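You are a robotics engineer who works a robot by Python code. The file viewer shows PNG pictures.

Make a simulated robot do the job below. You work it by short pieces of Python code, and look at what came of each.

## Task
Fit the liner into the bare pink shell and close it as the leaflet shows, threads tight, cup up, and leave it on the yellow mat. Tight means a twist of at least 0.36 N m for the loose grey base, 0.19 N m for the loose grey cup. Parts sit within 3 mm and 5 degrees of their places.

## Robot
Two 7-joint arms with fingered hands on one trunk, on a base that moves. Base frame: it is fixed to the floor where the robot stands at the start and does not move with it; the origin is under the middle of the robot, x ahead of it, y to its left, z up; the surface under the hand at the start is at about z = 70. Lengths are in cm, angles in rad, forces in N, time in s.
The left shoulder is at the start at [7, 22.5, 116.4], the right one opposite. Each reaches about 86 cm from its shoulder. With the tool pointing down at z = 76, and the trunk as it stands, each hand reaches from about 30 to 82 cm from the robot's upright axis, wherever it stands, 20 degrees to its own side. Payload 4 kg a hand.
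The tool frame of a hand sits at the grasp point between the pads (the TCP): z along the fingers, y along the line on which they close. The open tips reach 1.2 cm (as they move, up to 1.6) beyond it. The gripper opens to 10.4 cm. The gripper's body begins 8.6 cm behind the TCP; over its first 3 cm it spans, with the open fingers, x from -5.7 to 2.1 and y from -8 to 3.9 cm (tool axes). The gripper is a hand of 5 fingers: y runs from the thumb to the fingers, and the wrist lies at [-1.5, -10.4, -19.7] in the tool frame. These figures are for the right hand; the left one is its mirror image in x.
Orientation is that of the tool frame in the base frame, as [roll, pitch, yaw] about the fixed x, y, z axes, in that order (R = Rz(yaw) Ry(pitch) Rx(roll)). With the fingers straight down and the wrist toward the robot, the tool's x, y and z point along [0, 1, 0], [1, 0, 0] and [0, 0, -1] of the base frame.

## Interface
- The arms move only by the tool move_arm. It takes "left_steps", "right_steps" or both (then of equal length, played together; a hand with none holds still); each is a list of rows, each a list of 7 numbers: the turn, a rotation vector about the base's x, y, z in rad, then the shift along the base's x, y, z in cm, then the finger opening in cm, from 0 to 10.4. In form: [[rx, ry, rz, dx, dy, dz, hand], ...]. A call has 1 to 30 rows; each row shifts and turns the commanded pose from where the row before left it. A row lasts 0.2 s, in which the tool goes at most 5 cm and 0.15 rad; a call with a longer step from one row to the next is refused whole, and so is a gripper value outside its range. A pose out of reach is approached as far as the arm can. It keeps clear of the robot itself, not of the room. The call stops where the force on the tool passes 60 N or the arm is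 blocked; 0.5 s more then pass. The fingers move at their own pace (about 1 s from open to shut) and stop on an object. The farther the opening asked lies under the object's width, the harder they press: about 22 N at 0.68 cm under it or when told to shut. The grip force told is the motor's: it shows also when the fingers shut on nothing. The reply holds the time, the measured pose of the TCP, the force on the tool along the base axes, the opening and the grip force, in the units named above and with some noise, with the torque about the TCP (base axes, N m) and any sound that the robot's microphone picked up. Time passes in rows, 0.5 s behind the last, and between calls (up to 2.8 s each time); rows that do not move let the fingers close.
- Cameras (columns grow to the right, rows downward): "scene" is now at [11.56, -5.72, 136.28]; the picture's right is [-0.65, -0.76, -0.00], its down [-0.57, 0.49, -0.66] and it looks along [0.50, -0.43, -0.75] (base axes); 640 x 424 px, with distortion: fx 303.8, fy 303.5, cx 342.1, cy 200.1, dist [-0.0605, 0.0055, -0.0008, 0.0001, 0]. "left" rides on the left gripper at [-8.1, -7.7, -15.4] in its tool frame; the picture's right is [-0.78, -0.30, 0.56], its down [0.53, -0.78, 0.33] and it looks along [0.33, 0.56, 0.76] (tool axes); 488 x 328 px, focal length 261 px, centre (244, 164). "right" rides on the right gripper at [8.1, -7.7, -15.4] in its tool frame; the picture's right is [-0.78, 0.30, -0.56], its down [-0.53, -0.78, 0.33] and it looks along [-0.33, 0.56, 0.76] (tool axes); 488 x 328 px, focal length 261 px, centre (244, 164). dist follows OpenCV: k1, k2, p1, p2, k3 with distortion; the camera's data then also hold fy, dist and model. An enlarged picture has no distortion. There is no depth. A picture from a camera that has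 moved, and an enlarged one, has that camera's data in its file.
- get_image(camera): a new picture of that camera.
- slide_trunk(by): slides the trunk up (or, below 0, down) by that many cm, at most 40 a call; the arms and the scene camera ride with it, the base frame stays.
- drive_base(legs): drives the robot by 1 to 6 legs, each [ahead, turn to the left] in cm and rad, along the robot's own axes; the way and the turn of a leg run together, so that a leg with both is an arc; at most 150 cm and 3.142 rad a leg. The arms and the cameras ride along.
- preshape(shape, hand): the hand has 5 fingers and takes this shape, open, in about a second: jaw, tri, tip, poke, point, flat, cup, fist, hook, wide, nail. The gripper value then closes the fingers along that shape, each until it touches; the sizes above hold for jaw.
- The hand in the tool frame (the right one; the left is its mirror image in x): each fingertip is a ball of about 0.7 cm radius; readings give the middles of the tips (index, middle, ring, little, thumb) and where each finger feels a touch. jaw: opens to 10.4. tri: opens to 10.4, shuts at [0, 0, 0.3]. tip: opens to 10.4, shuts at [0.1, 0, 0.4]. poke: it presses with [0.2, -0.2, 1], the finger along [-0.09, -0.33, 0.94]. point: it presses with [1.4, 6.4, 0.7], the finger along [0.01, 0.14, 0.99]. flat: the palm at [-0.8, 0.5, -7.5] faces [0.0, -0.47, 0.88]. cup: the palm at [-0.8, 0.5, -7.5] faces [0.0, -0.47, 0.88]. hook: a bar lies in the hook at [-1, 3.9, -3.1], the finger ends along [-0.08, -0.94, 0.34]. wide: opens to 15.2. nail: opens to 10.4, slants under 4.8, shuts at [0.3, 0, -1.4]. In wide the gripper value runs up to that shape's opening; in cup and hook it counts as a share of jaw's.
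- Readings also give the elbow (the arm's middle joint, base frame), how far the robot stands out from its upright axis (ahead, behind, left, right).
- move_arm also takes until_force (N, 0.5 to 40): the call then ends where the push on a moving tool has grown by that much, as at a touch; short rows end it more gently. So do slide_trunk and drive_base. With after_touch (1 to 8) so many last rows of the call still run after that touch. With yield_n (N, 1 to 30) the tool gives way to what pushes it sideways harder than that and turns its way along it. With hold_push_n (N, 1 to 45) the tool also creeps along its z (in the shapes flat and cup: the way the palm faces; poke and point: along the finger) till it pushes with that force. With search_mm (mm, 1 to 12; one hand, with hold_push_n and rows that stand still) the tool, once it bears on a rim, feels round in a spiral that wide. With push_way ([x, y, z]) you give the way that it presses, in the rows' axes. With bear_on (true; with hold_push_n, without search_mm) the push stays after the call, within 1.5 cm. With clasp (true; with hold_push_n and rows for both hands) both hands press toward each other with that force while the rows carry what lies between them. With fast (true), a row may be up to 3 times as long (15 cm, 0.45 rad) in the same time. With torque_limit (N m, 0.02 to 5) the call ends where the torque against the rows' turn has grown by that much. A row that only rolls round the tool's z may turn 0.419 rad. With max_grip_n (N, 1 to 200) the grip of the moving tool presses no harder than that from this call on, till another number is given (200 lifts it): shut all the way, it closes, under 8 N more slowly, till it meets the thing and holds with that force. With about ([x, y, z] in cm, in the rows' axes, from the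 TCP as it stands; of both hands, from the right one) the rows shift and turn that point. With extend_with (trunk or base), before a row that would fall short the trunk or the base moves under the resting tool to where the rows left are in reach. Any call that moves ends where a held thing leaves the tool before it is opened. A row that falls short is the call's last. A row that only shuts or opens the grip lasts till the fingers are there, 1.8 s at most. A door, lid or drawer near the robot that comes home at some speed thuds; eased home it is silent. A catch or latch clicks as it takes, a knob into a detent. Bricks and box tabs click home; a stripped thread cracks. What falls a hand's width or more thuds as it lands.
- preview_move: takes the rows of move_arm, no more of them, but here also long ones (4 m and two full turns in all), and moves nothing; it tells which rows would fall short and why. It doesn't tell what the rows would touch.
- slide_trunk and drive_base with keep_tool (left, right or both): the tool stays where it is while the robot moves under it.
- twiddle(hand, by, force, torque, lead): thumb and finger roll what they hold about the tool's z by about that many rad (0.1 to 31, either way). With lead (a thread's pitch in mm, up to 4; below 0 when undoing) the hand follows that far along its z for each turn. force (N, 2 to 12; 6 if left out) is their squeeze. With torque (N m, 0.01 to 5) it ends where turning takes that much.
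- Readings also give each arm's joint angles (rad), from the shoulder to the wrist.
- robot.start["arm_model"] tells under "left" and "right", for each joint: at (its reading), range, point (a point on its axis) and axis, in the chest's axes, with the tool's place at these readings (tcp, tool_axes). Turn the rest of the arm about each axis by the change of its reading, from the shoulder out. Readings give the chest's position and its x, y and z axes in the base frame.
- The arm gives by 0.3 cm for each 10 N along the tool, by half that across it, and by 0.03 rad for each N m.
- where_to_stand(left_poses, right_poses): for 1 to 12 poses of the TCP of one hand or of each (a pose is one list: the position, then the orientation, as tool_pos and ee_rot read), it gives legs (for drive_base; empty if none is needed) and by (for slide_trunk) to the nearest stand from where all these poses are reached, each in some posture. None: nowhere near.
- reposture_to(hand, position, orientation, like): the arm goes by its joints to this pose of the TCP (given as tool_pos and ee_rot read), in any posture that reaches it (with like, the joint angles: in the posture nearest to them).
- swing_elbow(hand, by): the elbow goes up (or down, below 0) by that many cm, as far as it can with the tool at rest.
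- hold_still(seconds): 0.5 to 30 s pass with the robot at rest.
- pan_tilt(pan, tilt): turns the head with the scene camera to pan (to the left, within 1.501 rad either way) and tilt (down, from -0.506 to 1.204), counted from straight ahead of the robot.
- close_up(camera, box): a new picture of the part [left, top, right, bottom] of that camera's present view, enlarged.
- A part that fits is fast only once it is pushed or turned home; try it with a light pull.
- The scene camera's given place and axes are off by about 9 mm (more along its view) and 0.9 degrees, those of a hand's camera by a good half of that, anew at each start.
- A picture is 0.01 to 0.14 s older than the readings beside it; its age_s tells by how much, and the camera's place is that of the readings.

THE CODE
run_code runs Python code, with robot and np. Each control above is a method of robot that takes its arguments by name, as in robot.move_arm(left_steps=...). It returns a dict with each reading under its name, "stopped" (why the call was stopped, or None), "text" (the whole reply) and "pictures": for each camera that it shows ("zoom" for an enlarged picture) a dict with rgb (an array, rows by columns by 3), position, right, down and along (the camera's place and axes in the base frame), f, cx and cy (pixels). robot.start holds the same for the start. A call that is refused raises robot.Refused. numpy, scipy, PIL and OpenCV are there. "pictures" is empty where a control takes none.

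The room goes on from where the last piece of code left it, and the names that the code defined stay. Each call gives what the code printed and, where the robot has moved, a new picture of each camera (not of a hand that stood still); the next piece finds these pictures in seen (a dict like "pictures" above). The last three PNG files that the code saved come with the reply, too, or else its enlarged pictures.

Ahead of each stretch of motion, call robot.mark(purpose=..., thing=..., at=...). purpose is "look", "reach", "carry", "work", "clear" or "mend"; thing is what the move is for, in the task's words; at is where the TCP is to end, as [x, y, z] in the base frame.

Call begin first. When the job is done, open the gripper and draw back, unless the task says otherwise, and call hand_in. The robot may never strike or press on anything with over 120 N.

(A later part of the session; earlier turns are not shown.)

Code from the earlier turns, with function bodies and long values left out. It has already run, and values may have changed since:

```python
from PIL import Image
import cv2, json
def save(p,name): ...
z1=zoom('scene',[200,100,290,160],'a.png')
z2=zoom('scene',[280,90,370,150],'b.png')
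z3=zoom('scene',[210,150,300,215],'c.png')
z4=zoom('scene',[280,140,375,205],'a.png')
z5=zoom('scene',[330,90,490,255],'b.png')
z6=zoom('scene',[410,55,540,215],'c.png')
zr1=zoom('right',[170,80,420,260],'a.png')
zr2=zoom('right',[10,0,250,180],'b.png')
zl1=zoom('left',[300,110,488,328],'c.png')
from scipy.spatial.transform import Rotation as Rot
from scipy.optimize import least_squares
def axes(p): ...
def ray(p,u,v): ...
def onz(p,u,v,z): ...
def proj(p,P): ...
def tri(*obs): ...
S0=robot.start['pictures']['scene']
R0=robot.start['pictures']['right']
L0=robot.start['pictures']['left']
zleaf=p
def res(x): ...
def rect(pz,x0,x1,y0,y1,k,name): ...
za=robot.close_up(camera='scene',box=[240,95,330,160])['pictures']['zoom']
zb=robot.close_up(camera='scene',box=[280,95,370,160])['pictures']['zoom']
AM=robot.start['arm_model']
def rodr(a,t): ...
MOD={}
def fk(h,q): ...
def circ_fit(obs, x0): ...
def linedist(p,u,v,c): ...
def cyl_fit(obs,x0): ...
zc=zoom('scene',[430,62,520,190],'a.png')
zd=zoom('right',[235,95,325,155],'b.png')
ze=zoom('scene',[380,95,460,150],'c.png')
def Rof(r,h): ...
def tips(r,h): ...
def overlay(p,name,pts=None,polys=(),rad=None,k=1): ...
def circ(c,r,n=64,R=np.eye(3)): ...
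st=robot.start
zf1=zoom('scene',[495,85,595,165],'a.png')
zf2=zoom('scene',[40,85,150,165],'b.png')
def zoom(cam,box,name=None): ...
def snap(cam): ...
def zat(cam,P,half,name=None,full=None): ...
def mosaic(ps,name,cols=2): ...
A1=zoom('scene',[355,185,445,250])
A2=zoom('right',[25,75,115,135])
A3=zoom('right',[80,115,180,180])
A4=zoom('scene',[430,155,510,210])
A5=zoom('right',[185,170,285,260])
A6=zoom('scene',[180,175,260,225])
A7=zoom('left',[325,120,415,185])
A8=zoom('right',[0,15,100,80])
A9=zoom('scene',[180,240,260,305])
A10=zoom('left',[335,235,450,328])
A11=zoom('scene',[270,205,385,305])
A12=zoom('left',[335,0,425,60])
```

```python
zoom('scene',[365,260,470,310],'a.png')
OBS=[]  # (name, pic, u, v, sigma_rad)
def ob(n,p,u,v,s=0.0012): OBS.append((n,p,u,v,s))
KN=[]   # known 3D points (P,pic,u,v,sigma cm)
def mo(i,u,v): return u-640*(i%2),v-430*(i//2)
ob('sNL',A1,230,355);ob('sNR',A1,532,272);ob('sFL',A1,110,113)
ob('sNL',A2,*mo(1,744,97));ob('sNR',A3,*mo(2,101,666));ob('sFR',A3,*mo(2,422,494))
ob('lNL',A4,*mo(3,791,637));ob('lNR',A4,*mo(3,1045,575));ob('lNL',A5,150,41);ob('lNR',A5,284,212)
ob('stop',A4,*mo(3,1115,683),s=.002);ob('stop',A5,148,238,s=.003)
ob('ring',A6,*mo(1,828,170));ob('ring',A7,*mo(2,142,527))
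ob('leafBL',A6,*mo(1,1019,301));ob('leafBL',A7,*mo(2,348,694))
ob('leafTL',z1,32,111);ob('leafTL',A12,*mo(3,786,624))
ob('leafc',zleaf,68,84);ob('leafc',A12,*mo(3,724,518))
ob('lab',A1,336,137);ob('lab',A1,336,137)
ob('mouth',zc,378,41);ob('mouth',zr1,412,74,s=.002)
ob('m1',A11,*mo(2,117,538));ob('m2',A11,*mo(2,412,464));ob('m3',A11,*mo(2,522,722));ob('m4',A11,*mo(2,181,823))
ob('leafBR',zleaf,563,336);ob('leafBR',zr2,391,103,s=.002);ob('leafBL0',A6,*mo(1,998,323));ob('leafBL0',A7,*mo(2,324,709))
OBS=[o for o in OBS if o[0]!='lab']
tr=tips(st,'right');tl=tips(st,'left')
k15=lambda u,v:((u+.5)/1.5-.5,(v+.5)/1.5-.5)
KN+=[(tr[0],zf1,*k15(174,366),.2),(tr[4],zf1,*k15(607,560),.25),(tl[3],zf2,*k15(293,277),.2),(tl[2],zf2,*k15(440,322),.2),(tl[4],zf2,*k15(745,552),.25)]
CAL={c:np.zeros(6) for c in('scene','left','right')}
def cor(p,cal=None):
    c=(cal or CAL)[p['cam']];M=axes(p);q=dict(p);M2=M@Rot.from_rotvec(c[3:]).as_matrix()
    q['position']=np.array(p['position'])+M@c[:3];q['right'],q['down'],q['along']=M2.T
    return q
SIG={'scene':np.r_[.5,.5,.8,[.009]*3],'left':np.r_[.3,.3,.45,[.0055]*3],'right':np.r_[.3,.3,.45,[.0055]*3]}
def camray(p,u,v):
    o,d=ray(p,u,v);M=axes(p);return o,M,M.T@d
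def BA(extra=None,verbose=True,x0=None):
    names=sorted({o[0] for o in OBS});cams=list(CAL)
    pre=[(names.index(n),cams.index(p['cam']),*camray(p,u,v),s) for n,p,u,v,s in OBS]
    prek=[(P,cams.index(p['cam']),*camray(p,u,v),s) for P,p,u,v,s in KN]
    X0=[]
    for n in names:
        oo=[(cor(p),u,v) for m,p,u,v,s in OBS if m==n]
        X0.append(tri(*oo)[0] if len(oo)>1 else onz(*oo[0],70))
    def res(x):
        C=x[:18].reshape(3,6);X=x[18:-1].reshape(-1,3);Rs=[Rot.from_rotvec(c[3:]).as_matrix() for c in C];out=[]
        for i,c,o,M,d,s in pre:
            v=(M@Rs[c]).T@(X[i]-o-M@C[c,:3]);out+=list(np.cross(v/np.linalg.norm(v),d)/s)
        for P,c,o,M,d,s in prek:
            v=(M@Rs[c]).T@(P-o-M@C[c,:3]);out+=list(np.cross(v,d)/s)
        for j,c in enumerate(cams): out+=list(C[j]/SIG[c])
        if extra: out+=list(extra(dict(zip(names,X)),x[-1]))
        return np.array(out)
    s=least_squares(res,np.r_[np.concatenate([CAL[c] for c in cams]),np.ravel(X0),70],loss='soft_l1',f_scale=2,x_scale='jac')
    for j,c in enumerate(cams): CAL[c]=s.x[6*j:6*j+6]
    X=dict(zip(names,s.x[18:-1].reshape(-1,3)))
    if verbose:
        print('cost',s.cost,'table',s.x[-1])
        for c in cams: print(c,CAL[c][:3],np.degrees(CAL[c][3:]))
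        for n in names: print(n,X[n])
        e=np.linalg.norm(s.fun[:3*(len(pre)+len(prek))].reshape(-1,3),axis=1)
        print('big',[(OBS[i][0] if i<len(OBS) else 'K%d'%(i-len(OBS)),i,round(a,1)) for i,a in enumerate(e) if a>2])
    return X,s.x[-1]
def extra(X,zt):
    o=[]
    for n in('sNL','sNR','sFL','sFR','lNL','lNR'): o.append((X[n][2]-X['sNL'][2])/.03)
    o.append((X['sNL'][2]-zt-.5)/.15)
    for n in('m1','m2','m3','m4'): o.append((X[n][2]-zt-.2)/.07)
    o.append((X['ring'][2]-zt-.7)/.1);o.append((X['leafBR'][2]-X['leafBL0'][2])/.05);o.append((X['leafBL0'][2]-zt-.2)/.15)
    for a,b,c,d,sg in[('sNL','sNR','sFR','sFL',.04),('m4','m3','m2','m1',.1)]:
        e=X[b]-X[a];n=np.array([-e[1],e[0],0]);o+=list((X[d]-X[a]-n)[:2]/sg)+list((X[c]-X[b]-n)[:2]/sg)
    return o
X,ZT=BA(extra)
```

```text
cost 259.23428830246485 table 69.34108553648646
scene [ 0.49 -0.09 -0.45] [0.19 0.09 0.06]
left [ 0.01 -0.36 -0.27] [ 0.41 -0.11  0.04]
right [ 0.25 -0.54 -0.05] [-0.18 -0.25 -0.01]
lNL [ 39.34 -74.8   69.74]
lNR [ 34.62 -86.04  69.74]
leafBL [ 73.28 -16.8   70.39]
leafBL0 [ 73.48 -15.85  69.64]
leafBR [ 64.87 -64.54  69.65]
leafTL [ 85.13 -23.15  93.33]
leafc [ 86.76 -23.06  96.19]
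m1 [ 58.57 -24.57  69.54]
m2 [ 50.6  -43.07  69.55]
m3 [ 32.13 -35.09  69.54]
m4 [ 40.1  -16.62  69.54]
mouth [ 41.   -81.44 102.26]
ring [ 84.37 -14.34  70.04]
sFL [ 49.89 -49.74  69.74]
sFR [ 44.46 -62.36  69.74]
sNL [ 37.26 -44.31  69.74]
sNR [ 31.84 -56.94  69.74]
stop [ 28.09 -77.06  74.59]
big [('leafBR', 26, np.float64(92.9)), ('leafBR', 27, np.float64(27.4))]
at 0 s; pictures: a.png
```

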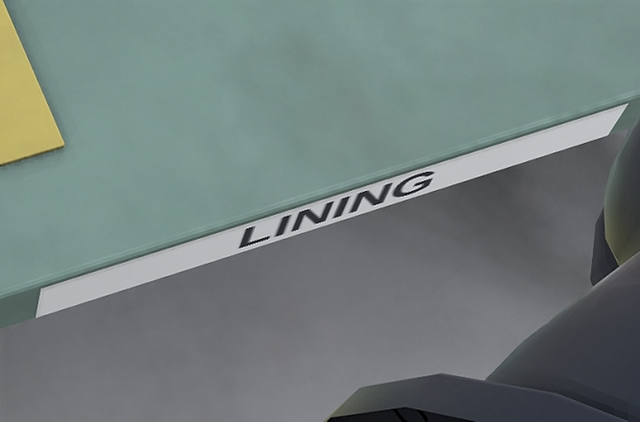

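```python
OBS=[o for o in OBS if not(o[0]=='leafBR' and o[1] is zr2)]
X,ZT=BA(extra)
cS=(X['sNL']+X['sFR'])/2;print('holder centre',cS, 'table dir',np.arctan2(*(X['sFL']-X['sNL'])[[1,0]]))
print('leaf rear foot',onz(cor(zr2),391,103,ZT))
def fitc(obs,x0,fix={}):
    idx=[i for i in range(4) if i not in fix]
    def full(y):
        x=np.array(x0,float);x[idx]=y
        for i in fix:x[i]=fix[i]
        return x
    pre=[ray(cor(p),u,v) for p,uv in obs for u,v in uv]
    def res(y):
        x=full(y);return [np.linalg.norm((o+d*(x[2]-o[2])/d[2])[:2]-x[:2])-x[3] for o,d in pre]
    s=least_squares(res,np.array(x0,float)[idx]);return full(s.x),np.abs(s.fun).max()
print('shell cyl',cyl_fit([(cor(p),u,v) for p,u,v in[(ze,95,210),(ze,66,410),(ze,540,270),(ze,495,410),(zr2,139,60),(zr2,395,10),(zr2,320,142)]],[41,-53,6]))
rimpts=[(112,160),(160,92),(230,62),(300,55),(400,71),(490,115),(547,195),(510,257),(440,287),(350,297),(250,283),(160,238)]
for z in (101,101.5,102,102.5): print('rim',fitc([(ze,rimpts)],[41,-53,101,6],{2:z}))
bt=[(132,240),(160,150),(240,85),(335,64),(420,100),(444,170),(400,265),(320,322),(250,337),(165,310)]
bl=[mo(1,*a) for a in[(737,145),(765,75),(845,42),(930,70),(990,140),(1005,200),(975,275),(900,300),(820,275),(760,215)]]
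print('base top',fitc([(A9,bt),(A10,bl)],[56,-5,73,6]))
print('base foot',fitc([(A9,[(482,200),(465,260),(420,325),(350,373),(270,392),(205,380)])],[56,-5,ZT,6],{2:ZT}))
print('ring',fitc([(A6,[mo(1,*a) for a in[(767,184),(790,147),(842,129),(880,140),(889,163),(862,198),(810,213)]]),(A7,[mo(2,*a) for a in[(91,532),(110,495),(150,481),(185,494),(196,520),(175,558),(135,573)]])],[84,-14,70,2]))
print('ring hole',fitc([(A6,[mo(1,*a) for a in[(808,173),(830,156),(848,167),(826,185)]])],[84,-14,70,2],{2:X['ring'][2]}))
print('cup foot',fitc([(zd,[(89,190),(95,165),(97,235),(115,270)])],[57,-83,ZT,4.5],{2:ZT,3:4.7}))
for z in(76,77,78,79):print('cup top',fitc([(zd,[(209,120),(218,72),(255,52),(310,72),(360,135),(222,175),(250,215)])],[57,-83,ZT,4.5],{2:z}))
print('liner',cyl_fit([(cor(p),u,v) for p,u,v in[(zc,234,232),(zc,262,160),(zc,352,255),(zc,392,180)]],[41,-81,5]))
print('mouth',fitc([(zc,[(347,37),(375,28),(409,45),(381,55)])],[41,-81,102,2],{2:X['mouth'][2]}))
print('l holder',fitc([(A4,[mo(3,*a) for a in[(722,550),(780,590),(880,611),(950,597),(980,570)]]),(A5,[(191,55),(205,110),(240,148),(290,166)])],[41,-81,70,6]))
for z in (78,79,80,81):print('l holder top',fitc([(zc,[(232,275),(260,291),(300,297),(335,289),(347,272)])],[41,-81,70,6],{2:z}))
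print('s holder top',fitc([(A1,[(165,80),(175,140),(230,200),(300,226),(370,235),(450,220),(500,170),(509,125)]),(A3,[mo(2,*a) for a in[(0,445),(80,492),(200,520),(300,510),(370,470)]])],[41,-53,75,6]))
```

```text
cost 4.732651449066996 table 69.22306319734895
scene [ 0.27 -0.35 -0.46] [-0.04  0.25 -0.02]
left [ 0.03 -0.31 -0.21] [ 0.35 -0.07  0.04]
right [ 0.1  -0.17 -0.24] [ 0.18 -0.01  0.15]
lNL [ 39.34 -74.86  69.7 ]
lNR [ 34.59 -86.11  69.7 ]
leafBL [ 73.21 -16.77  70.27]
leafBL0 [ 73.44 -15.82  69.47]
leafBR [ 53.38 -53.54  69.47]
leafTL [ 85.14 -23.13  93.16]
leafc [ 86.8  -23.05  96.  ]
m1 [ 58.56 -24.55  69.42]
m2 [ 50.59 -43.07  69.42]
m3 [ 32.11 -35.08  69.42]
m4 [ 40.09 -16.6   69.43]
mouth [ 41.27 -81.93 102.08]
ring [ 84.29 -14.3   69.91]
sFL [ 49.9 -49.7  69.7]
sFR [ 44.49 -62.37  69.7 ]
sNL [ 37.24 -44.28  69.7 ]
sNR [ 31.81 -56.94  69.7 ]
stop [ 28.01 -77.11  74.55]
big []
holder centre [ 40.86 -53.32  69.7 ] table dir -0.4046565227881295
leaf rear foot [ 70.69 -62.74  69.22]
shell cyl (array([ 40.82, -53.2 ,   6.08]), array([-0.  , -0.  , -0.01,  0.  ,  0.01, -0.11,  0.12]))
rim (array([ 41.54, -54.22, 101.  ,   5.86]), np.float64(0.17911193449852725))
rim (array([ 41.12, -53.55, 101.5 ,   5.78]), np.float64(0.17661417447386452))
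rim (array([ 40.7 , -52.88, 102.  ,   5.7 ]), np.float64(0.17411641111472864))
rim (array([ 40.28, -52.2 , 102.5 ,   5.62]), np.float64(0.17161864878432187))
base top (array([56.61, -5.79, 72.7 ,  5.56]), np.float64(0.15969728534000982))
base foot (array([57.07, -5.66, 69.22,  6.43]), np.float64(0.06722232995475785))
ring (array([ 84.46, -14.33,  69.69,   2.21]), np.float64(0.04080804686580475))
ring hole (array([ 84.22, -14.29,  69.91,   0.75]), np.float64(0.014909432348145568))
cup foot (array([ 59.35, -83.97,  69.22,   4.7 ]), np.float64(0.02843521184351161))
cup top (array([ 60.91, -85.27,  76.  ,   5.06]), np.float64(0.093752278160939))
cup top (array([ 59.71, -84.64,  77.  ,   4.93]), np.float64(0.09132071003962583))
cup top (array([ 58.52, -84.01,  78.  ,   4.8 ]), np.float64(0.08888916506947453))
cup top (array([ 57.32, -83.38,  79.  ,   4.67]), np.float64(0.08645762034011817))
liner (array([11.35, -5.89, -0.  ]), array([0., 0., 0., 0.]))
mouth (array([ 41.28, -81.95, 102.08,   2.25]), np.float64(0.00245392292059865))
l holder (array([ 42.6 , -82.82,  69.68,   6.12]), np.float64(0.09862801465788618))
l holder top (array([ 44.16, -86.31,  78.  ,   6.27]), np.float64(0.06438093853297744))
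l holder top (array([ 43.6 , -84.95,  79.  ,   6.16]), np.float64(0.06328703796577262))
l holder top (array([ 43.04, -83.58,  80.  ,   6.05]), np.float64(0.062193137059638026))
l holder top (array([ 42.48, -82.22,  81.  ,   5.95]), np.float64(0.06109923631539438))
s holder top (array([ 40.71, -53.15,  76.06,   7.13]), np.float64(0.18562294129311052))
at 0 s; pictures: none, as the robot has not moved
```

```python
def eul(R): return list(Rot.from_matrix(R).as_euler('xyz'))
def Rdown(a):  # fingers down, thumb->fingers along azimuth a
    y=np.array([np.cos(a),np.sin(a),0]);z=np.array([0,0,-1.]);return np.array([np.cross(y,z),y,z]).T
def Rside(a,xs):  # z horizontal at azimuth a, tool x = xs*up
    z=np.array([np.cos(a),np.sin(a),0]);x=np.array([0,0,float(xs)]);return np.array([x,np.cross(z,x),z]).T
def pose(P,R): return [float(a) for a in list(P)+eul(R)]
r=robot.where_to_stand(left_poses=[pose([84.4,-14.3,70],Rdown(0.1)),pose([56.8,-5.7,71],Rdown(0)),pose([40.8,-53.2,118],Rdown(-1.2)),pose([40.8,-53.2,103],Rdown(-1.2))],
  right_poses=[pose([42,-82.5,88],Rside(-.4,1)),pose([40.8,-53.2,108],Rside(0,-1)),pose([58.8,-84.1,76],Rdown(-.8)),pose([28,-77,73],Rdown(-.8))])
print(r)
r=robot.preview_move(right_steps=[[0,0,0,-10,0,0,10.4]]);print(r)
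print(onz(cor(S0),340,402,20),onz(cor(S0),296,422,20),onz(cor(S0),340,402,30))
```

```text
code12:9: UserWarning: Gimbal lock detected. Setting third angle to zero since it is not possible to uniquely determine all angles.
  right_poses=[pose([42,-82.5,88],Rside(-.4,1)),pose([40.8,-53.2,108],Rside(0,-1)),pose([58.8,-84.1,76],Rdown(-.8)),pose([28,-77,73],Rdown(-.8))])
{'stopped': None, 'text': 'legs: [[0.0, -0.785], [31.82, 0.0], [0.0, 0.524]]\nby: 10.0', 'legs': [[0.0, -0.785], [31.82, 0.0], [0.0, 0.524]], 'by': 10.0, 'pictures': {}}
{'stopped': None, 'text': 'every row is in reach\nright fingertips at the last pose, as now bent (base frame): [[18.3, -68.6, 98.5], [18.4, -70.3, 98.4], [18.4, -72.0, 98.8], [18.2, -73.5, 100.7], [6.6, -69.2, 98.6]]', 'every row is in reach': '', 'right fingertips at the last pose, as now bent (base frame)': [[18.3, -68.6, 98.5], [18.4, -70.3, 98.4], [18.4, -72.0, 98.8], [18.2, -73.5, 100.7], [6.6, -69.2, 98.6]], 'pictures': {}}
[ 21.98 -14.75  20.  ] [26.86 -0.45 20.  ] [ 21.07 -13.99  30.  ]
at 0 s; pictures: scene
```

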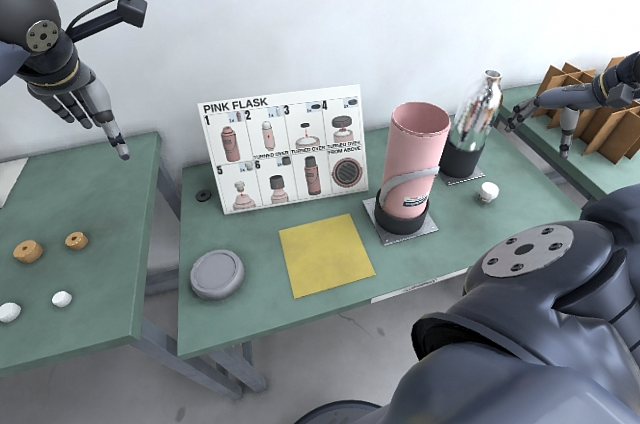

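```python
import warnings;warnings.filterwarnings('ignore')
Rx=lambda t:rodr([1,0,0],t);Ry=lambda t:rodr([0,1,0],t);Rz=lambda t:rodr([0,0,1],t)
Z0={h:fk(h,np.zeros(7)) for h in MOD}
SG={'right':-1,'left':1}
def wrap(a): return (a+np.pi)%(2*np.pi)-np.pi
def ik_all(h,P,R,base,n=73):
    # base=(x,y,heading,chest z); returns list of (q,swivel,elbow world)
    Rb=Rz(base[2]);o=np.array([base[0],base[1],base[3]]);Pc=Rb.T@(np.array(P)-o);Rc=Rb.T@R
    t0,R0_,J,_=Z0[h];S=J[1];G=Rc@R0_.T;W=Pc+G@(J[5]-t0);d=np.linalg.norm(W-S);sg=SG[h]
    a=np.hypot(33,2);b=np.hypot(31,2)
    c=(d*d-a*a-b*b)/(2*a*b)
    if abs(c)>1: return []
    q4=np.arccos(c)+np.arctan2(2,33)+np.arctan2(2,31)
    w0=np.array([2,0,-33.])+Ry(-q4)@np.array([-2,0,-31.]);w0/=np.linalg.norm(w0)
    F0=np.array([w0,[0,1,0],np.cross(w0,[0,1,0])]).T
    w=(W-S)/d;ny=np.cross([0,0,1],w);ny/=np.linalg.norm(ny);out=[];rng=MOD[h]['rng']
    for sw in np.linspace(-np.pi,np.pi,n)[:-1]:
        y=rodr(w,sw*sg)@ny;U=np.array([w,y,np.cross(w,y)]).T@F0.T
        e1=Rot.from_matrix(U).as_euler('YXZ');Wm=(U@Ry(-q4)).T@G;e2=Rot.from_matrix(Wm).as_euler('ZYZ')
        E=Rb@(S+U@np.array([2,0,-33.]))+o
        for A in(e1,np.array([e1[0]+np.pi,np.pi-e1[1],e1[2]+np.pi])):
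            for B in(e2,np.array([e2[0]+np.pi,-e2[1],e2[2]+np.pi])):
                q=wrap(np.array([-A[0],sg*A[1],sg*A[2],q4,sg*B[0],-B[1],sg*B[2]]))
                if np.all(q>rng[:,0])and np.all(q<rng[:,1]): out.append((q,sw,E))
    return out
def margin(h,q):
    rng=MOD[h]['rng'];return np.minimum(q-rng[:,0],rng[:,1]-q).min()
b0=(-.04,-.14,0,116.44)
for h_ in('left','right'):
    sol=ik_all(h_,st[h_+'_tool_pos'],Rof(st,h_),b0,361)
    q0=np.array(st[h_+'_joint angles']);bst=min(sol,key=lambda s:np.abs(s[0]-q0).sum());print(h_,q0,bst)
    print('  max margin',max(((margin(h_,s[0]),s[1],s[0]) for s in sol),key=lambda a:a[0]))
TD=-0.405
def uv2(u,v): return Rz(TD)[:2,:2]@np.array([u,v])
def show(h,name,P,R,base):
    sol=ik_all(h,P,R,base)
    if not sol: print(name,'NONE');return
    ok=[s for s in sol if margin(h,s[0])>.15 and s[0][1]<1.57]
    if not ok: ok=sol
    b=min(ok,key=lambda s:abs(s[0][5])+.3*abs(s[1]-.7)-margin(h,s[0]))
    print(f'{name:14s} n={len(ok):3d} sw[{min(s[1] for s in ok):.2f},{max(s[1] for s in ok):.2f}] best sw={b[1]:.2f} q={b[0]} E={b[2]}')
cSh=np.array([40.85,-53.25]);cLi=np.array([42,-82.4]);cMat=np.array([45.3,-29.8])
for U_,V_ in[(10,-18)]:
    xy=uv2(U_,V_);B=lambda z,hd=TD:(xy[0],xy[1],hd,z);print('stand',xy)
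    for a in(-.9,-.6,-.3,0): show('right','liner up %.1f'%a,[*cLi,88],Rside(a,1),B(122))
    for a in(-.3,0,.3,.6): show('right','shell dn %.1f'%a,[*cSh,110],Rside(a,-1),B(135))
    for a in(-1.6,-1.2,-.8,-.4): show('left','top %.1f'%a,[*cSh,120],Rdown(a),B(135))
    for a in(-2.8,-2.4,-2,-1.6,-1.2,-.8,-.4,0,.4,.8): show('left','screw %.1f'%a,[*cSh,103],Rdown(a),B(130))
    for a in(-.3,0,.3,.6): show('right','hold dn %.1f'%a,[*cSh,91],Rside(a,-1),B(130))
    for a in(0,.3,.6,.9,1.2): show('right','mat up %.1f'%a,[*cMat,84],Rside(a,1),B(120))
    for a in(-.8,-1.2,-1.6,-2): show('left','mat up %.1f'%a,[*cMat,84],Rside(a,-1),B(120))
    for z in(116,110,104):
        show('left','ring',[84.4,-14.3,70],Rdown(0),B(z));show('right','cup',[58.8,-84.1,75],Rdown(-.75),B(z))
```

```text
left [ 1.7   0.13 -1.35  1.33 -2.1   1.58 -2.  ] (array([ 1.7 ,  0.13, -1.34,  1.33, -2.1 ,  1.59, -2.01]), np.float64(1.448623279155294), array([ 39.58,  24.82, 121.13]))
  max margin (np.float64(0.5516564355339035), np.float64(1.7104226669544431), array([ 1.86,  0.15, -1.57,  1.33,  1.24, -1.43,  1.21]))
right [ 0.6   2.29 -1.41  1.55 -0.12  0.74  1.77] (array([ 0.6 ,  2.29, -1.41,  1.55, -0.11,  0.74,  1.76]), np.float64(2.426007660272118), array([ -4.14, -48.79, 133.33]))
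  max margin (np.float64(0.5977001945234091), np.float64(-2.4085543677521746), array([ 2.36,  0.72,  1.64,  1.55, -1.69, -1.41, -2.26]))
stand [  2.1  -20.48]
liner up -0.9  n= 31 sw[-0.44,2.27] best sw=0.35 q=[ 0.3   0.19 -0.29  1.22  1.81  1.34  0.1 ] E=[  8.02 -53.72  91.57]
liner up -0.6  n= 39 sw[-0.44,2.27] best sw=0.70 q=[ 0.2   0.44 -0.44  1.41  2.    1.17  0.16] E=[  1.39 -59.21  92.77]
liner up -0.3  n= 50 sw[-0.44,2.36] best sw=0.70 q=[ 0.04  0.47 -0.23  1.49  1.88  0.72  0.21] E=[ -3.15 -58.53  92.5 ]
liner up 0.0   n= 69 sw[-2.09,2.44] best sw=0.70 q=[-0.02  0.48 -0.03  1.45  1.47  0.25  0.6 ] E=[ -4.95 -58.32  92.63]
shell dn -0.3  n= 54 sw[-0.17,2.09] best sw=1.13 q=[-0.09  0.9  -0.5   2.18 -1.93 -0.02  1.06] E=[-10.52 -67.04 113.72]
shell dn 0.0   n= 46 sw[-0.26,2.09] best sw=1.31 q=[ 0.05  1.02 -0.55  2.02 -0.38  0.4  -0.35] E=[ -8.74 -70.27 116.95]
shell dn 0.3   n= 39 sw[-0.17,2.18] best sw=1.40 q=[ 0.33  1.05 -0.75  1.81 -0.36  0.8  -0.29] E=[ -4.87 -72.44 118.98]
shell dn 0.6   n= 23 sw[0.26,2.18] best sw=1.57 q=[ 0.8   1.03 -1.24  1.55 -0.22  1.16 -0.38] E=[  1.5  -74.48 122.62]
top -1.6       n= 27 sw[0.44,2.71] best sw=2.27 q=[ 2.11  0.05 -2.08  1.58  2.07 -0.52  0.13] E=[ 43.87 -13.99 151.14]
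top -1.2       n= 55 sw[0.44,2.79] best sw=2.53 q=[ 2.29 -0.08 -2.21  1.67  1.76 -0.46  0.94] E=[ 39.09 -16.36 155.75]
top -0.8       n= 46 sw[0.79,2.71] best sw=2.71 q=[ 2.4  -0.22 -2.25  1.68  1.7  -0.6   1.47] E=[ 34.52 -19.38 157.71]
top -0.4       n= 30 sw[1.31,2.53] best sw=2.53 q=[ 2.28 -0.24 -2.1   1.59  1.64 -1.02  1.8 ] E=[ 36.17 -21.06 154.93]
screw -2.8     n= 36 sw[0.70,2.27] best sw=1.66 q=[ 1.49 -0.14 -1.71  0.87  2.25 -1.34 -1.51] E=[ 44.56 -21.16 127.24]
screw -2.4     n= 46 sw[0.35,2.44] best sw=1.83 q=[ 1.6   0.   -1.86  1.17  2.3  -0.94 -1.11] E=[ 46.97 -17.29 130.3 ]
screw -2.0     n= 51 sw[0.26,2.53] best sw=2.01 q=[ 1.72  0.05 -2.01  1.4   2.17 -0.59 -0.57] E=[ 47.51 -15.51 134.16]
screw -1.6     n= 37 sw[0.26,2.53] best sw=2.18 q=[ 1.85  0.02 -2.14  1.57  1.63 -0.4   0.4 ] E=[ 46.39 -16.15 138.16]
screw -1.2     n= 52 sw[0.26,2.62] best sw=2.18 q=[ 1.87 -0.02 -2.12  1.66  1.13 -0.63  1.24] E=[ 45.64 -17.33 138.73]
screw -0.8     n= 43 sw[0.35,2.44] best sw=2.27 q=[ 1.93 -0.14 -2.15  1.66  1.12 -0.86  1.71] E=[ 43.16 -20.52 140.26]
screw -0.4     n= 32 sw[0.61,2.18] best sw=2.18 q=[ 1.86 -0.22 -2.07  1.57  1.2  -1.18  1.96] E=[ 42.11 -22.9  138.18]
screw 0.0      n= 10 sw[1.40,1.75] best sw=1.75 q=[ 1.57 -0.24 -1.8   1.41 -2.1   1.67 -1.05] E=[ 42.56 -23.96 129.47]
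screw 0.4      n= 14 sw[1.40,1.92] best sw=1.92 q=[ 1.65 -0.39 -1.91  1.17  1.33 -1.72  2.36] E=[ 39.1  -27.4  131.65]
screw 0.8 NONE
hold dn -0.3   n= 47 sw[-0.26,2.27] best sw=0.87 q=[-0.2   0.58 -0.43  1.74 -0.42  0.38 -0.75] E=[-10.6  -58.37 102.12]
hold dn 0.0    n= 44 sw[-0.35,2.36] best sw=1.13 q=[-0.02  0.73 -0.55  1.6  -0.47  0.68 -0.57] E=[ -7.48 -63.81 104.61]
hold dn 0.3    n= 39 sw[-0.17,2.36] best sw=1.48 q=[ 0.38  0.86 -1.01  1.38 -0.24  0.98 -0.66] E=[ -1.08 -69.59 109.23]
hold dn 0.6    n= 35 sw[0.26,2.44] best sw=1.57 q=[ 0.65  0.78 -1.25  1.1  -0.29  1.34 -0.61] E=[  5.33 -69.97 110.51]
mat up 0.0     n= 14 sw[-0.44,0.70] best sw=-0.26 q=[-0.11 -0.16 -0.97  1.39  1.35  1.23  0.11] E=[  0.27 -36.58  87.77]
mat up 0.3     n= 26 sw[-0.61,1.22] best sw=-0.17 q=[-0.14  0.01 -0.93  1.58  1.39  0.88  0.11] E=[ -3.05 -41.31  87.16]
mat up 0.6     n= 41 sw[-0.61,1.75] best sw=0.00 q=[-0.13  0.15 -0.85  1.68  1.41  0.51  0.18] E=[ -4.4  -45.89  87.26]
mat up 0.9     n= 57 sw[-0.52,1.92] best sw=0.35 q=[-0.    0.31 -0.87  1.69  1.27  0.24  0.51] E=[ -2.57 -52.22  88.09]
mat up 1.2     n= 47 sw[-0.44,2.01] best sw=0.70 q=[ 0.2   0.43 -0.97  1.61  0.07  0.2   1.9 ] E=[  1.47 -57.83  90.09]
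mat up -0.8    n= 25 sw[-0.79,0.96] best sw=0.00 q=[-0.23  0.25 -0.82  1.79  1.51  1.1   0.13] E=[14.57  6.09 88.21]
mat up -1.2    n= 54 sw[-0.52,1.83] best sw=0.00 q=[-0.44  0.2  -0.41  1.88  1.07  0.35  0.53] E=[ 8.6   7.58 89.77]
mat up -1.6    n= 50 sw[-0.26,2.18] best sw=0.70 q=[-0.28  0.51 -0.47  1.83  0.29  0.23  1.59] E=[17.63 14.07 91.41]
mat up -2.0    n= 44 sw[-0.26,2.27] best sw=1.31 q=[ 0.15  0.82 -0.9   1.66  0.15  0.48  2.04] E=[30.87 16.75 96.76]
ring           n= 74 sw[-2.27,2.44] best sw=0.70 q=[ 0.94  0.33 -0.55  0.46  0.34 -0.73  0.5 ] E=[45.5  -4.1  98.67]
cup NONE
ring           n= 86 sw[-2.36,2.36] best sw=0.70 q=[ 0.9   0.41 -0.52  0.76  0.34 -0.96  0.53] E=[45.29 -1.09 92.32]
cup            n= 75 sw[-2.36,2.36] best sw=0.70 q=[ 1.11  0.33 -0.6   0.52  0.43 -0.93  0.41] E=[ 22.46 -64.25  97.41]
ring           n= 86 sw[-2.36,2.27] best sw=0.79 q=[ 0.95  0.49 -0.6   0.91  0.43 -1.11  0.57] E=[46.2   1.07 88.17]
cup            n= 77 sw[-2.36,2.36] best sw=0.70 q=[ 1.14  0.38 -0.59  0.68  0.44 -1.09  0.43] E=[ 21.75 -65.66  92.57]
at 0 s; pictures: none, as the robot has not moved
```

```python
robot.mark(purpose='look',thing='free space to the right of the table',at=st['right_tool_pos'])
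r=robot.pan_tilt(pan=-1.5,tilt=0.55);print(r['text'])
```

```text
time: 1.5
left_tool_pos: [62.06, -4.09, 109.78]
left_ee_rot: [-3.141, 0.001, 1.571]
left_wrist_force: [0.0, 0.6, 0.2]
left_wrist_torque: [0.0, 0.01, -0.03]
left_width: 10.34
left_grasp_force: 0.2
left_shape: jaw
left_fingertips: [[-0.63, 5.84, 0.31], [1.03, 5.9, 0.38], [2.79, 5.91, 0.0], [4.3, 5.61, -1.91], [0.03, -5.85, 0.23]]
left_joint angles: [1.703, 0.131, -1.346, 1.333, -2.098, 1.585, -2.002]
left_elbow: [39.46, 24.67, 121.22]
right_tool_pos: [22.45, -69.23, 98.73]
right_ee_rot: [-3.141, -0.001, 1.571]
right_wrist_force: [-0.2, 0.1, 0.0]
right_wrist_torque: [-0.03, 0.0, 0.0]
right_width: 10.33
right_grasp_force: 0.0
right_shape: jaw
right_fingertips: [[0.58, 5.82, 0.35], [-1.13, 5.82, 0.34], [-2.77, 5.91, 0.0], [-4.34, 5.7, -1.95], [0.09, -5.89, 0.25]]
right_joint angles: [0.602, 2.288, -1.407, 1.553, -0.119, 0.742, 1.768]
right_elbow: [-4.53, -48.39, 133.09]
trunk travel left (down, up): [-65.9, 28.1]
robot x, y, heading: [-0.04, -0.14, -0.0]
stands out: [69.6, 27.0, 31.9, 75.7]
chest position: [-0.0, -0.01, 116.44]
chest axes: [[1.0, 0.0, -0.0001], [0.0, 1.0, 0.0003], [0.0001, -0.0003, 1.0]]
head pan, tilt: [-1.497, 0.548]
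at 2 s; pictures: scene
```

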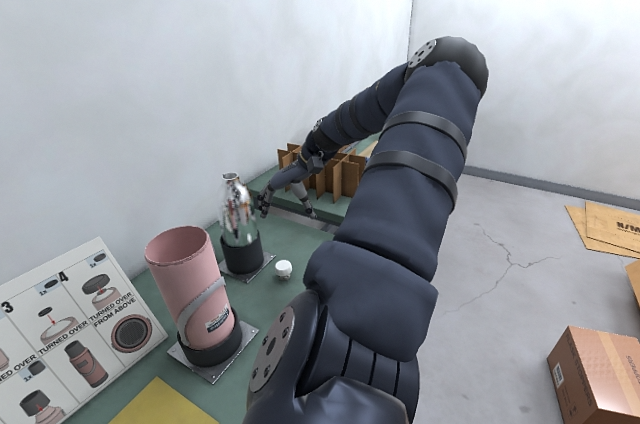

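```python
S1=snap('scene');c1=cor(S1)
print('box floor corner',onz(c1,547,362,0),onz(c1,563,422,0))
o=onz(c1,547,362,0)
for z in(20,30,40,50):print(z,onz(c1,569,325,z),onz(c1,604,422,z))
B1=zoom('scene',[160,310,265,390]);B2=zoom('scene',[210,235,305,295]);B3=zoom('scene',[195,165,300,255]);B4=zoom('scene',[135,215,225,275])
mosaic([B1,B2,B3,B4],'a.png')
for n in('sNL','sNR','sFL'):print(n,proj(cor(B1),X[n]))
for n in('lNL','lNR','stop'):print(n,proj(cor(B2),X[n]))
print(proj(cor(B3),X['mouth']),proj(cor(B3),tr))
```

```text
box floor corner [-88.14 -95.11   0.  ] [-82.54 -68.26   0.  ]
20 [ -94.06 -101.62   20.  ] [-85.1  -60.02  20.  ]
30 [-85.74 -93.96  30.  ] [-77.54 -55.84  30.  ]
40 [-77.43 -86.3   40.  ] [-69.97 -51.65  40.  ]
50 [-69.11 -78.63  50.  ] [-62.4  -47.46  50.  ]
sNL [[330.85 337.95]]
sNR [[532.67 102.58]]
sFL [[133.46 208.15]]
lNL [[257.79 300.38]]
lNR [[421.35 143.25]]
stop [[496.66 202.49]]
[[242.52  48.89]] [[401.69 236.3 ]
 [410.97 217.97]
 [417.13 195.83]
 [424.5  150.03]
 [626.41 238.69]]
at 2 s; pictures: a.png
```

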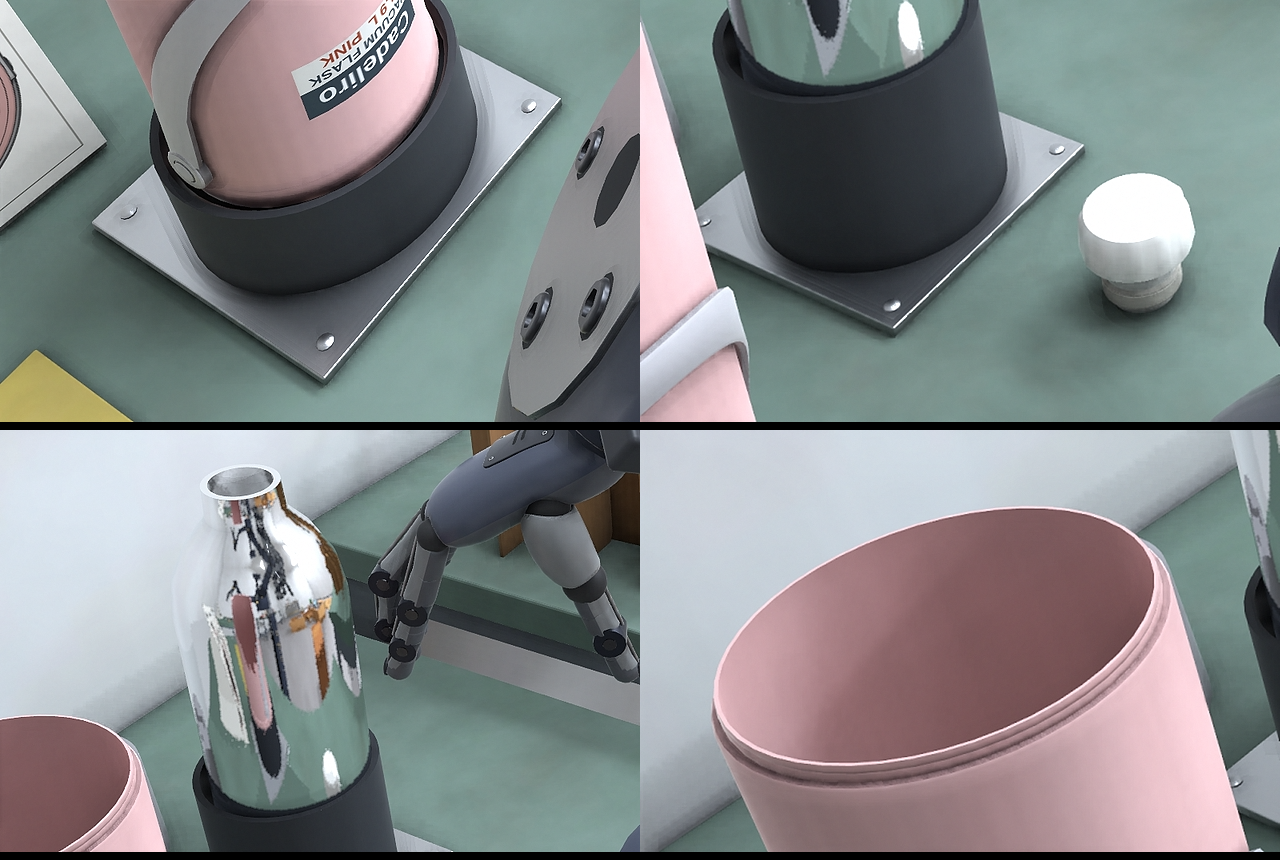

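```python
ob('sNL',B1,325,342);ob('sNR',B1,529,106);ob('sFL',B1,129,212);ob('m2',B1,36,350);ob('leafBR',B1,106,143)
ob('lNL',B2,*mo(1,892,305));ob('lNR',B2,*mo(1,1057,149));ob('lFL',B2,*mo(1,705,221));ob('mouth',B3,*mo(2,240,482));ob('stop',B2,*mo(1,1130,208),s=.002)
KN.append((tr[0],B3,*mo(2,399,666),.2))
def extra(X,zt):
    o=[]
    for n in('sNL','sNR','sFL','sFR','lNL','lNR','lFL'): o.append((X[n][2]-X['sNL'][2])/.03)
    o.append((X['sNL'][2]-zt-.5)/.15)
    for n in('m1','m2','m3','m4'): o.append((X[n][2]-zt-.2)/.07)
    o.append((X['ring'][2]-zt-.7)/.1);o.append((X['leafBR'][2]-X['leafBL0'][2])/.05);o.append((X['leafBL0'][2]-zt-.2)/.15)
    for a,b,c,d,sg in[('sNL','sNR','sFR','sFL',.04),('m4','m3','m2','m1',.1)]:
        e=X[b]-X[a];n=np.array([-e[1],e[0],0]);o+=list((X[d]-X[a]-n)[:2]/sg)+list((X[c]-X[b]-n)[:2]/sg)
    e=X['lNR']-X['lNL'];o+=list((X['lFL']-X['lNL']-np.array([-e[1],e[0],0]))[:2]/.04)
    return o
X,ZT=BA(extra)
def brief(r,hs=('left','right')):
    global LAST;LAST=r
    if r.get('stopped'):print('STOPPED:',r['stopped'])
    known=('time','left_','right_','trunk','robot x','stands','chest','head')
    for l in r['text'].split('\n'):
        if not l.startswith(known):print('  >',l)
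    for h in hs:
        print(h,'pos',r[h+'_tool_pos'],'rot',r[h+'_ee_rot'],'F',r[h+'_wrist_force'],'T',r[h+'_wrist_torque'],'w',r[h+'_width'],'g',r[h+'_grasp_force'])
        print('   q',r[h+'_joint angles'],'E',r[h+'_elbow'],{k:v for k,v in r.items() if k.startswith(h) and k[len(h)+1:] not in('tool_pos','ee_rot','wrist_force','wrist_torque','width','grasp_force','joint angles','elbow')})
    print('t',r['time'],'base',r['robot x, y, heading'],'chest',r['chest position'])
    return r
robot.mark(purpose='reach',thing='liner',at=[-2.7,-91.9,98.7])
r=brief(robot.drive_base(legs=[[0,-1.37],[20,0],[0,0.965]]))
r=robot.pan_tilt(pan=-0.4,tilt=0.8);print(r['text']);LAST=r
```

```text
cost 7.027627655032071 table 69.57196819516207
scene [ 0.33 -0.2  -0.27] [0.15 0.19 0.02]
left [ 0.05 -0.33 -0.27] [ 0.37 -0.04  0.04]
right [ 0.06 -0.33 -0.23] [ 0.3  -0.06  0.19]
lFL [ 50.5  -79.3   70.04]
lNL [ 39.37 -74.57  70.04]
lNR [ 34.64 -85.7   70.04]
leafBL [ 73.08 -16.84  70.59]
leafBL0 [ 73.3  -15.89  69.82]
leafBR [ 53.3  -53.31  69.82]
leafTL [ 84.96 -23.16  93.36]
leafc [ 86.6  -23.07  96.19]
m1 [ 58.46 -24.56  69.77]
m2 [ 50.53 -42.98  69.78]
m3 [ 32.15 -35.03  69.77]
m4 [ 40.09 -16.65  69.77]
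mouth [ 41.21 -81.6  102.21]
ring [ 84.09 -14.39  70.27]
sFL [ 49.86 -49.56  70.04]
sFR [ 44.48 -62.15  70.05]
sNL [ 37.27 -44.17  70.04]
sNR [ 31.88 -56.76  70.04]
stop [ 28.15 -76.82  74.79]
big []
left pos [60.22, -46.7, 109.79] rot [3.141, 0.001, 1.183] F [0.0, -0.4, 0.2] T [-0.03, 0.03, -0.02] w 10.34 g 0.1
   q [1.705, 0.131, -1.347, 1.33, -2.096, 1.583, -2.002] E [50.53, -11.38, 121.53] {'left_shape': 'jaw', 'left_fingertips': [[-0.63, 5.84, 0.31], [1.03, 5.9, 0.38], [2.79, 5.91, 0.0], [4.3, 5.61, -1.91], [0.03, -5.85, 0.23]]}
right pos [-1.17, -91.97, 98.66] rot [-3.141, 0.0, 1.182] F [0.0, 0.8, 1.3] T [-0.02, 0.01, 0.03] w 10.38 g 0.1
   q [0.602, 2.29, -1.408, 1.553, -0.117, 0.742, 1.765] E [-17.83, -62.81, 133.37] {'right_shape': 'jaw', 'right_fingertips': [[0.58, 5.82, 0.35], [-1.13, 5.82, 0.34], [-2.77, 5.91, 0.0], [-4.34, 5.7, -1.95], [0.09, -5.89, 0.25]]}
t 9.0 base [4.56, -19.15, -0.386] chest [4.33, -19.37, 116.36]
time: 10.8
left_tool_pos: [60.23, -46.71, 109.77]
left_ee_rot: [3.141, 0.001, 1.183]
left_wrist_force: [-0.5, 0.9, -0.5]
left_wrist_torque: [0.02, 0.02, -0.01]
left_width: 10.34
left_grasp_force: 0.1
left_shape: jaw
left_fingertips: [[-0.63, 5.84, 0.31], [1.03, 5.9, 0.38], [2.79, 5.91, 0.0], [4.3, 5.61, -1.91], [0.03, -5.85, 0.23]]
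left_joint angles: [1.705, 0.131, -1.347, 1.332, -2.096, 1.583, -2.002]
left_elbow: [50.32, -11.56, 121.22]
right_tool_pos: [-1.18, -91.93, 98.67]
right_ee_rot: [-3.141, 0.0, 1.182]
right_wrist_force: [0.3, 0.5, -0.9]
right_wrist_torque: [-0.03, -0.01, 0.0]
right_width: 10.38
right_grasp_force: 0.0
right_shape: jaw
right_fingertips: [[0.58, 5.82, 0.35], [-1.13, 5.82, 0.34], [-2.77, 5.91, 0.0], [-4.34, 5.7, -1.95], [0.09, -5.89, 0.25]]
right_joint angles: [0.602, 2.29, -1.407, 1.553, -0.117, 0.742, 1.765]
right_elbow: [-17.91, -62.88, 133.34]
trunk travel left (down, up): [-65.9, 28.1]
robot x, y, heading: [4.56, -19.15, -0.386]
stands out: [69.7, 27.0, 31.9, 75.7]
chest position: [4.37, -19.34, 116.36]
chest axes: [[0.9251, -0.3798, -0.0001], [0.3798, 0.9251, 0.0002], [0.0, -0.0003, 1.0]]
head pan, tilt: [-0.398, 0.799]
at 11 s; pictures: scene, right, left
```

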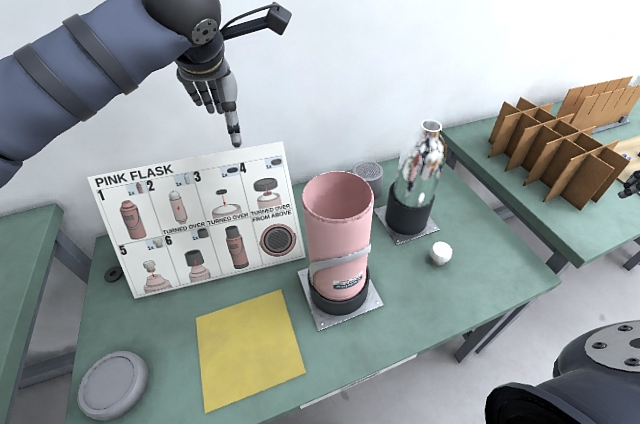

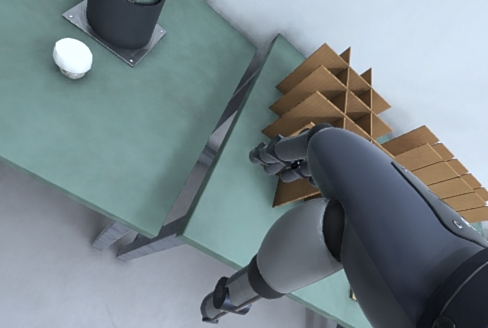

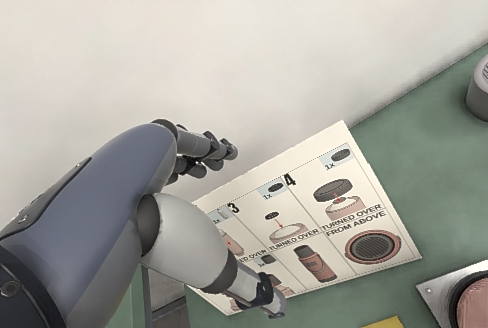

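```python
S2=snap('scene');R2=snap('right');L2=snap('left')
C1=zoom('scene',[285,255,400,335]);C2=zoom('scene',[365,190,475,270]);C3=zoom('scene',[340,115,480,215]);C4=zoom('scene',[293,163,385,228])
mosaic([C1,C2,C3,C4],'a.png')
C5=zoom('scene',[85,250,175,310]);C6=zoom('right',[45,5,175,90]);C7=zoom('left',[385,240,488,328]);C8=zoom('scene',[195,95,275,155])
mosaic([C5,C6,C7,C8],'b.png')
C9=zoom('scene',[170,280,330,420]);C10=zoom('scene',[55,345,170,424]);C11=zoom('scene',[75,135,310,300]);C12=zoom('left',[290,110,440,270])
mosaic([C9,C10,C11,C12],'c.png')
for n in('sNL','sNR','sFL'):print(n,proj(cor(C1),X[n]))
for n in('lNL','lNR','lFL','stop'):print(n,proj(cor(C2),X[n])+[640,0],proj(cor(C6),X[n])+[640,0])
print(proj(cor(C3),X['mouth'])+[0,430],proj(cor(C5),X['ring']),proj(cor(C7),X['sFL'])+[0,430],proj(cor(C8),tips(r,'left'))+[640,430])
```

```text
sNL [[215.14 355.81]]
sNR [[501.44 241.83]]
sFL [[121.03  93.98]]
lNL [[843.85 259.99]] [[743.69  44.85]]
lNR [[1037.49  192.64]] [[970.63 211.99]]
lFL [[739.15 103.23]] [[890.46 -52.59]]
stop [[1074.63  306.4 ]] [[750.21 171.51]]
[[408.24 475.31]] [[215.36 161.15]] [[269.07 621.31]] [[931.23 522.39]
 [867.66 535.95]
 [794.17 535.71]
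 [709.57 483.74]
 [978.64 759.02]]
at 11 s; pictures: a.png, b.png, c.png
```

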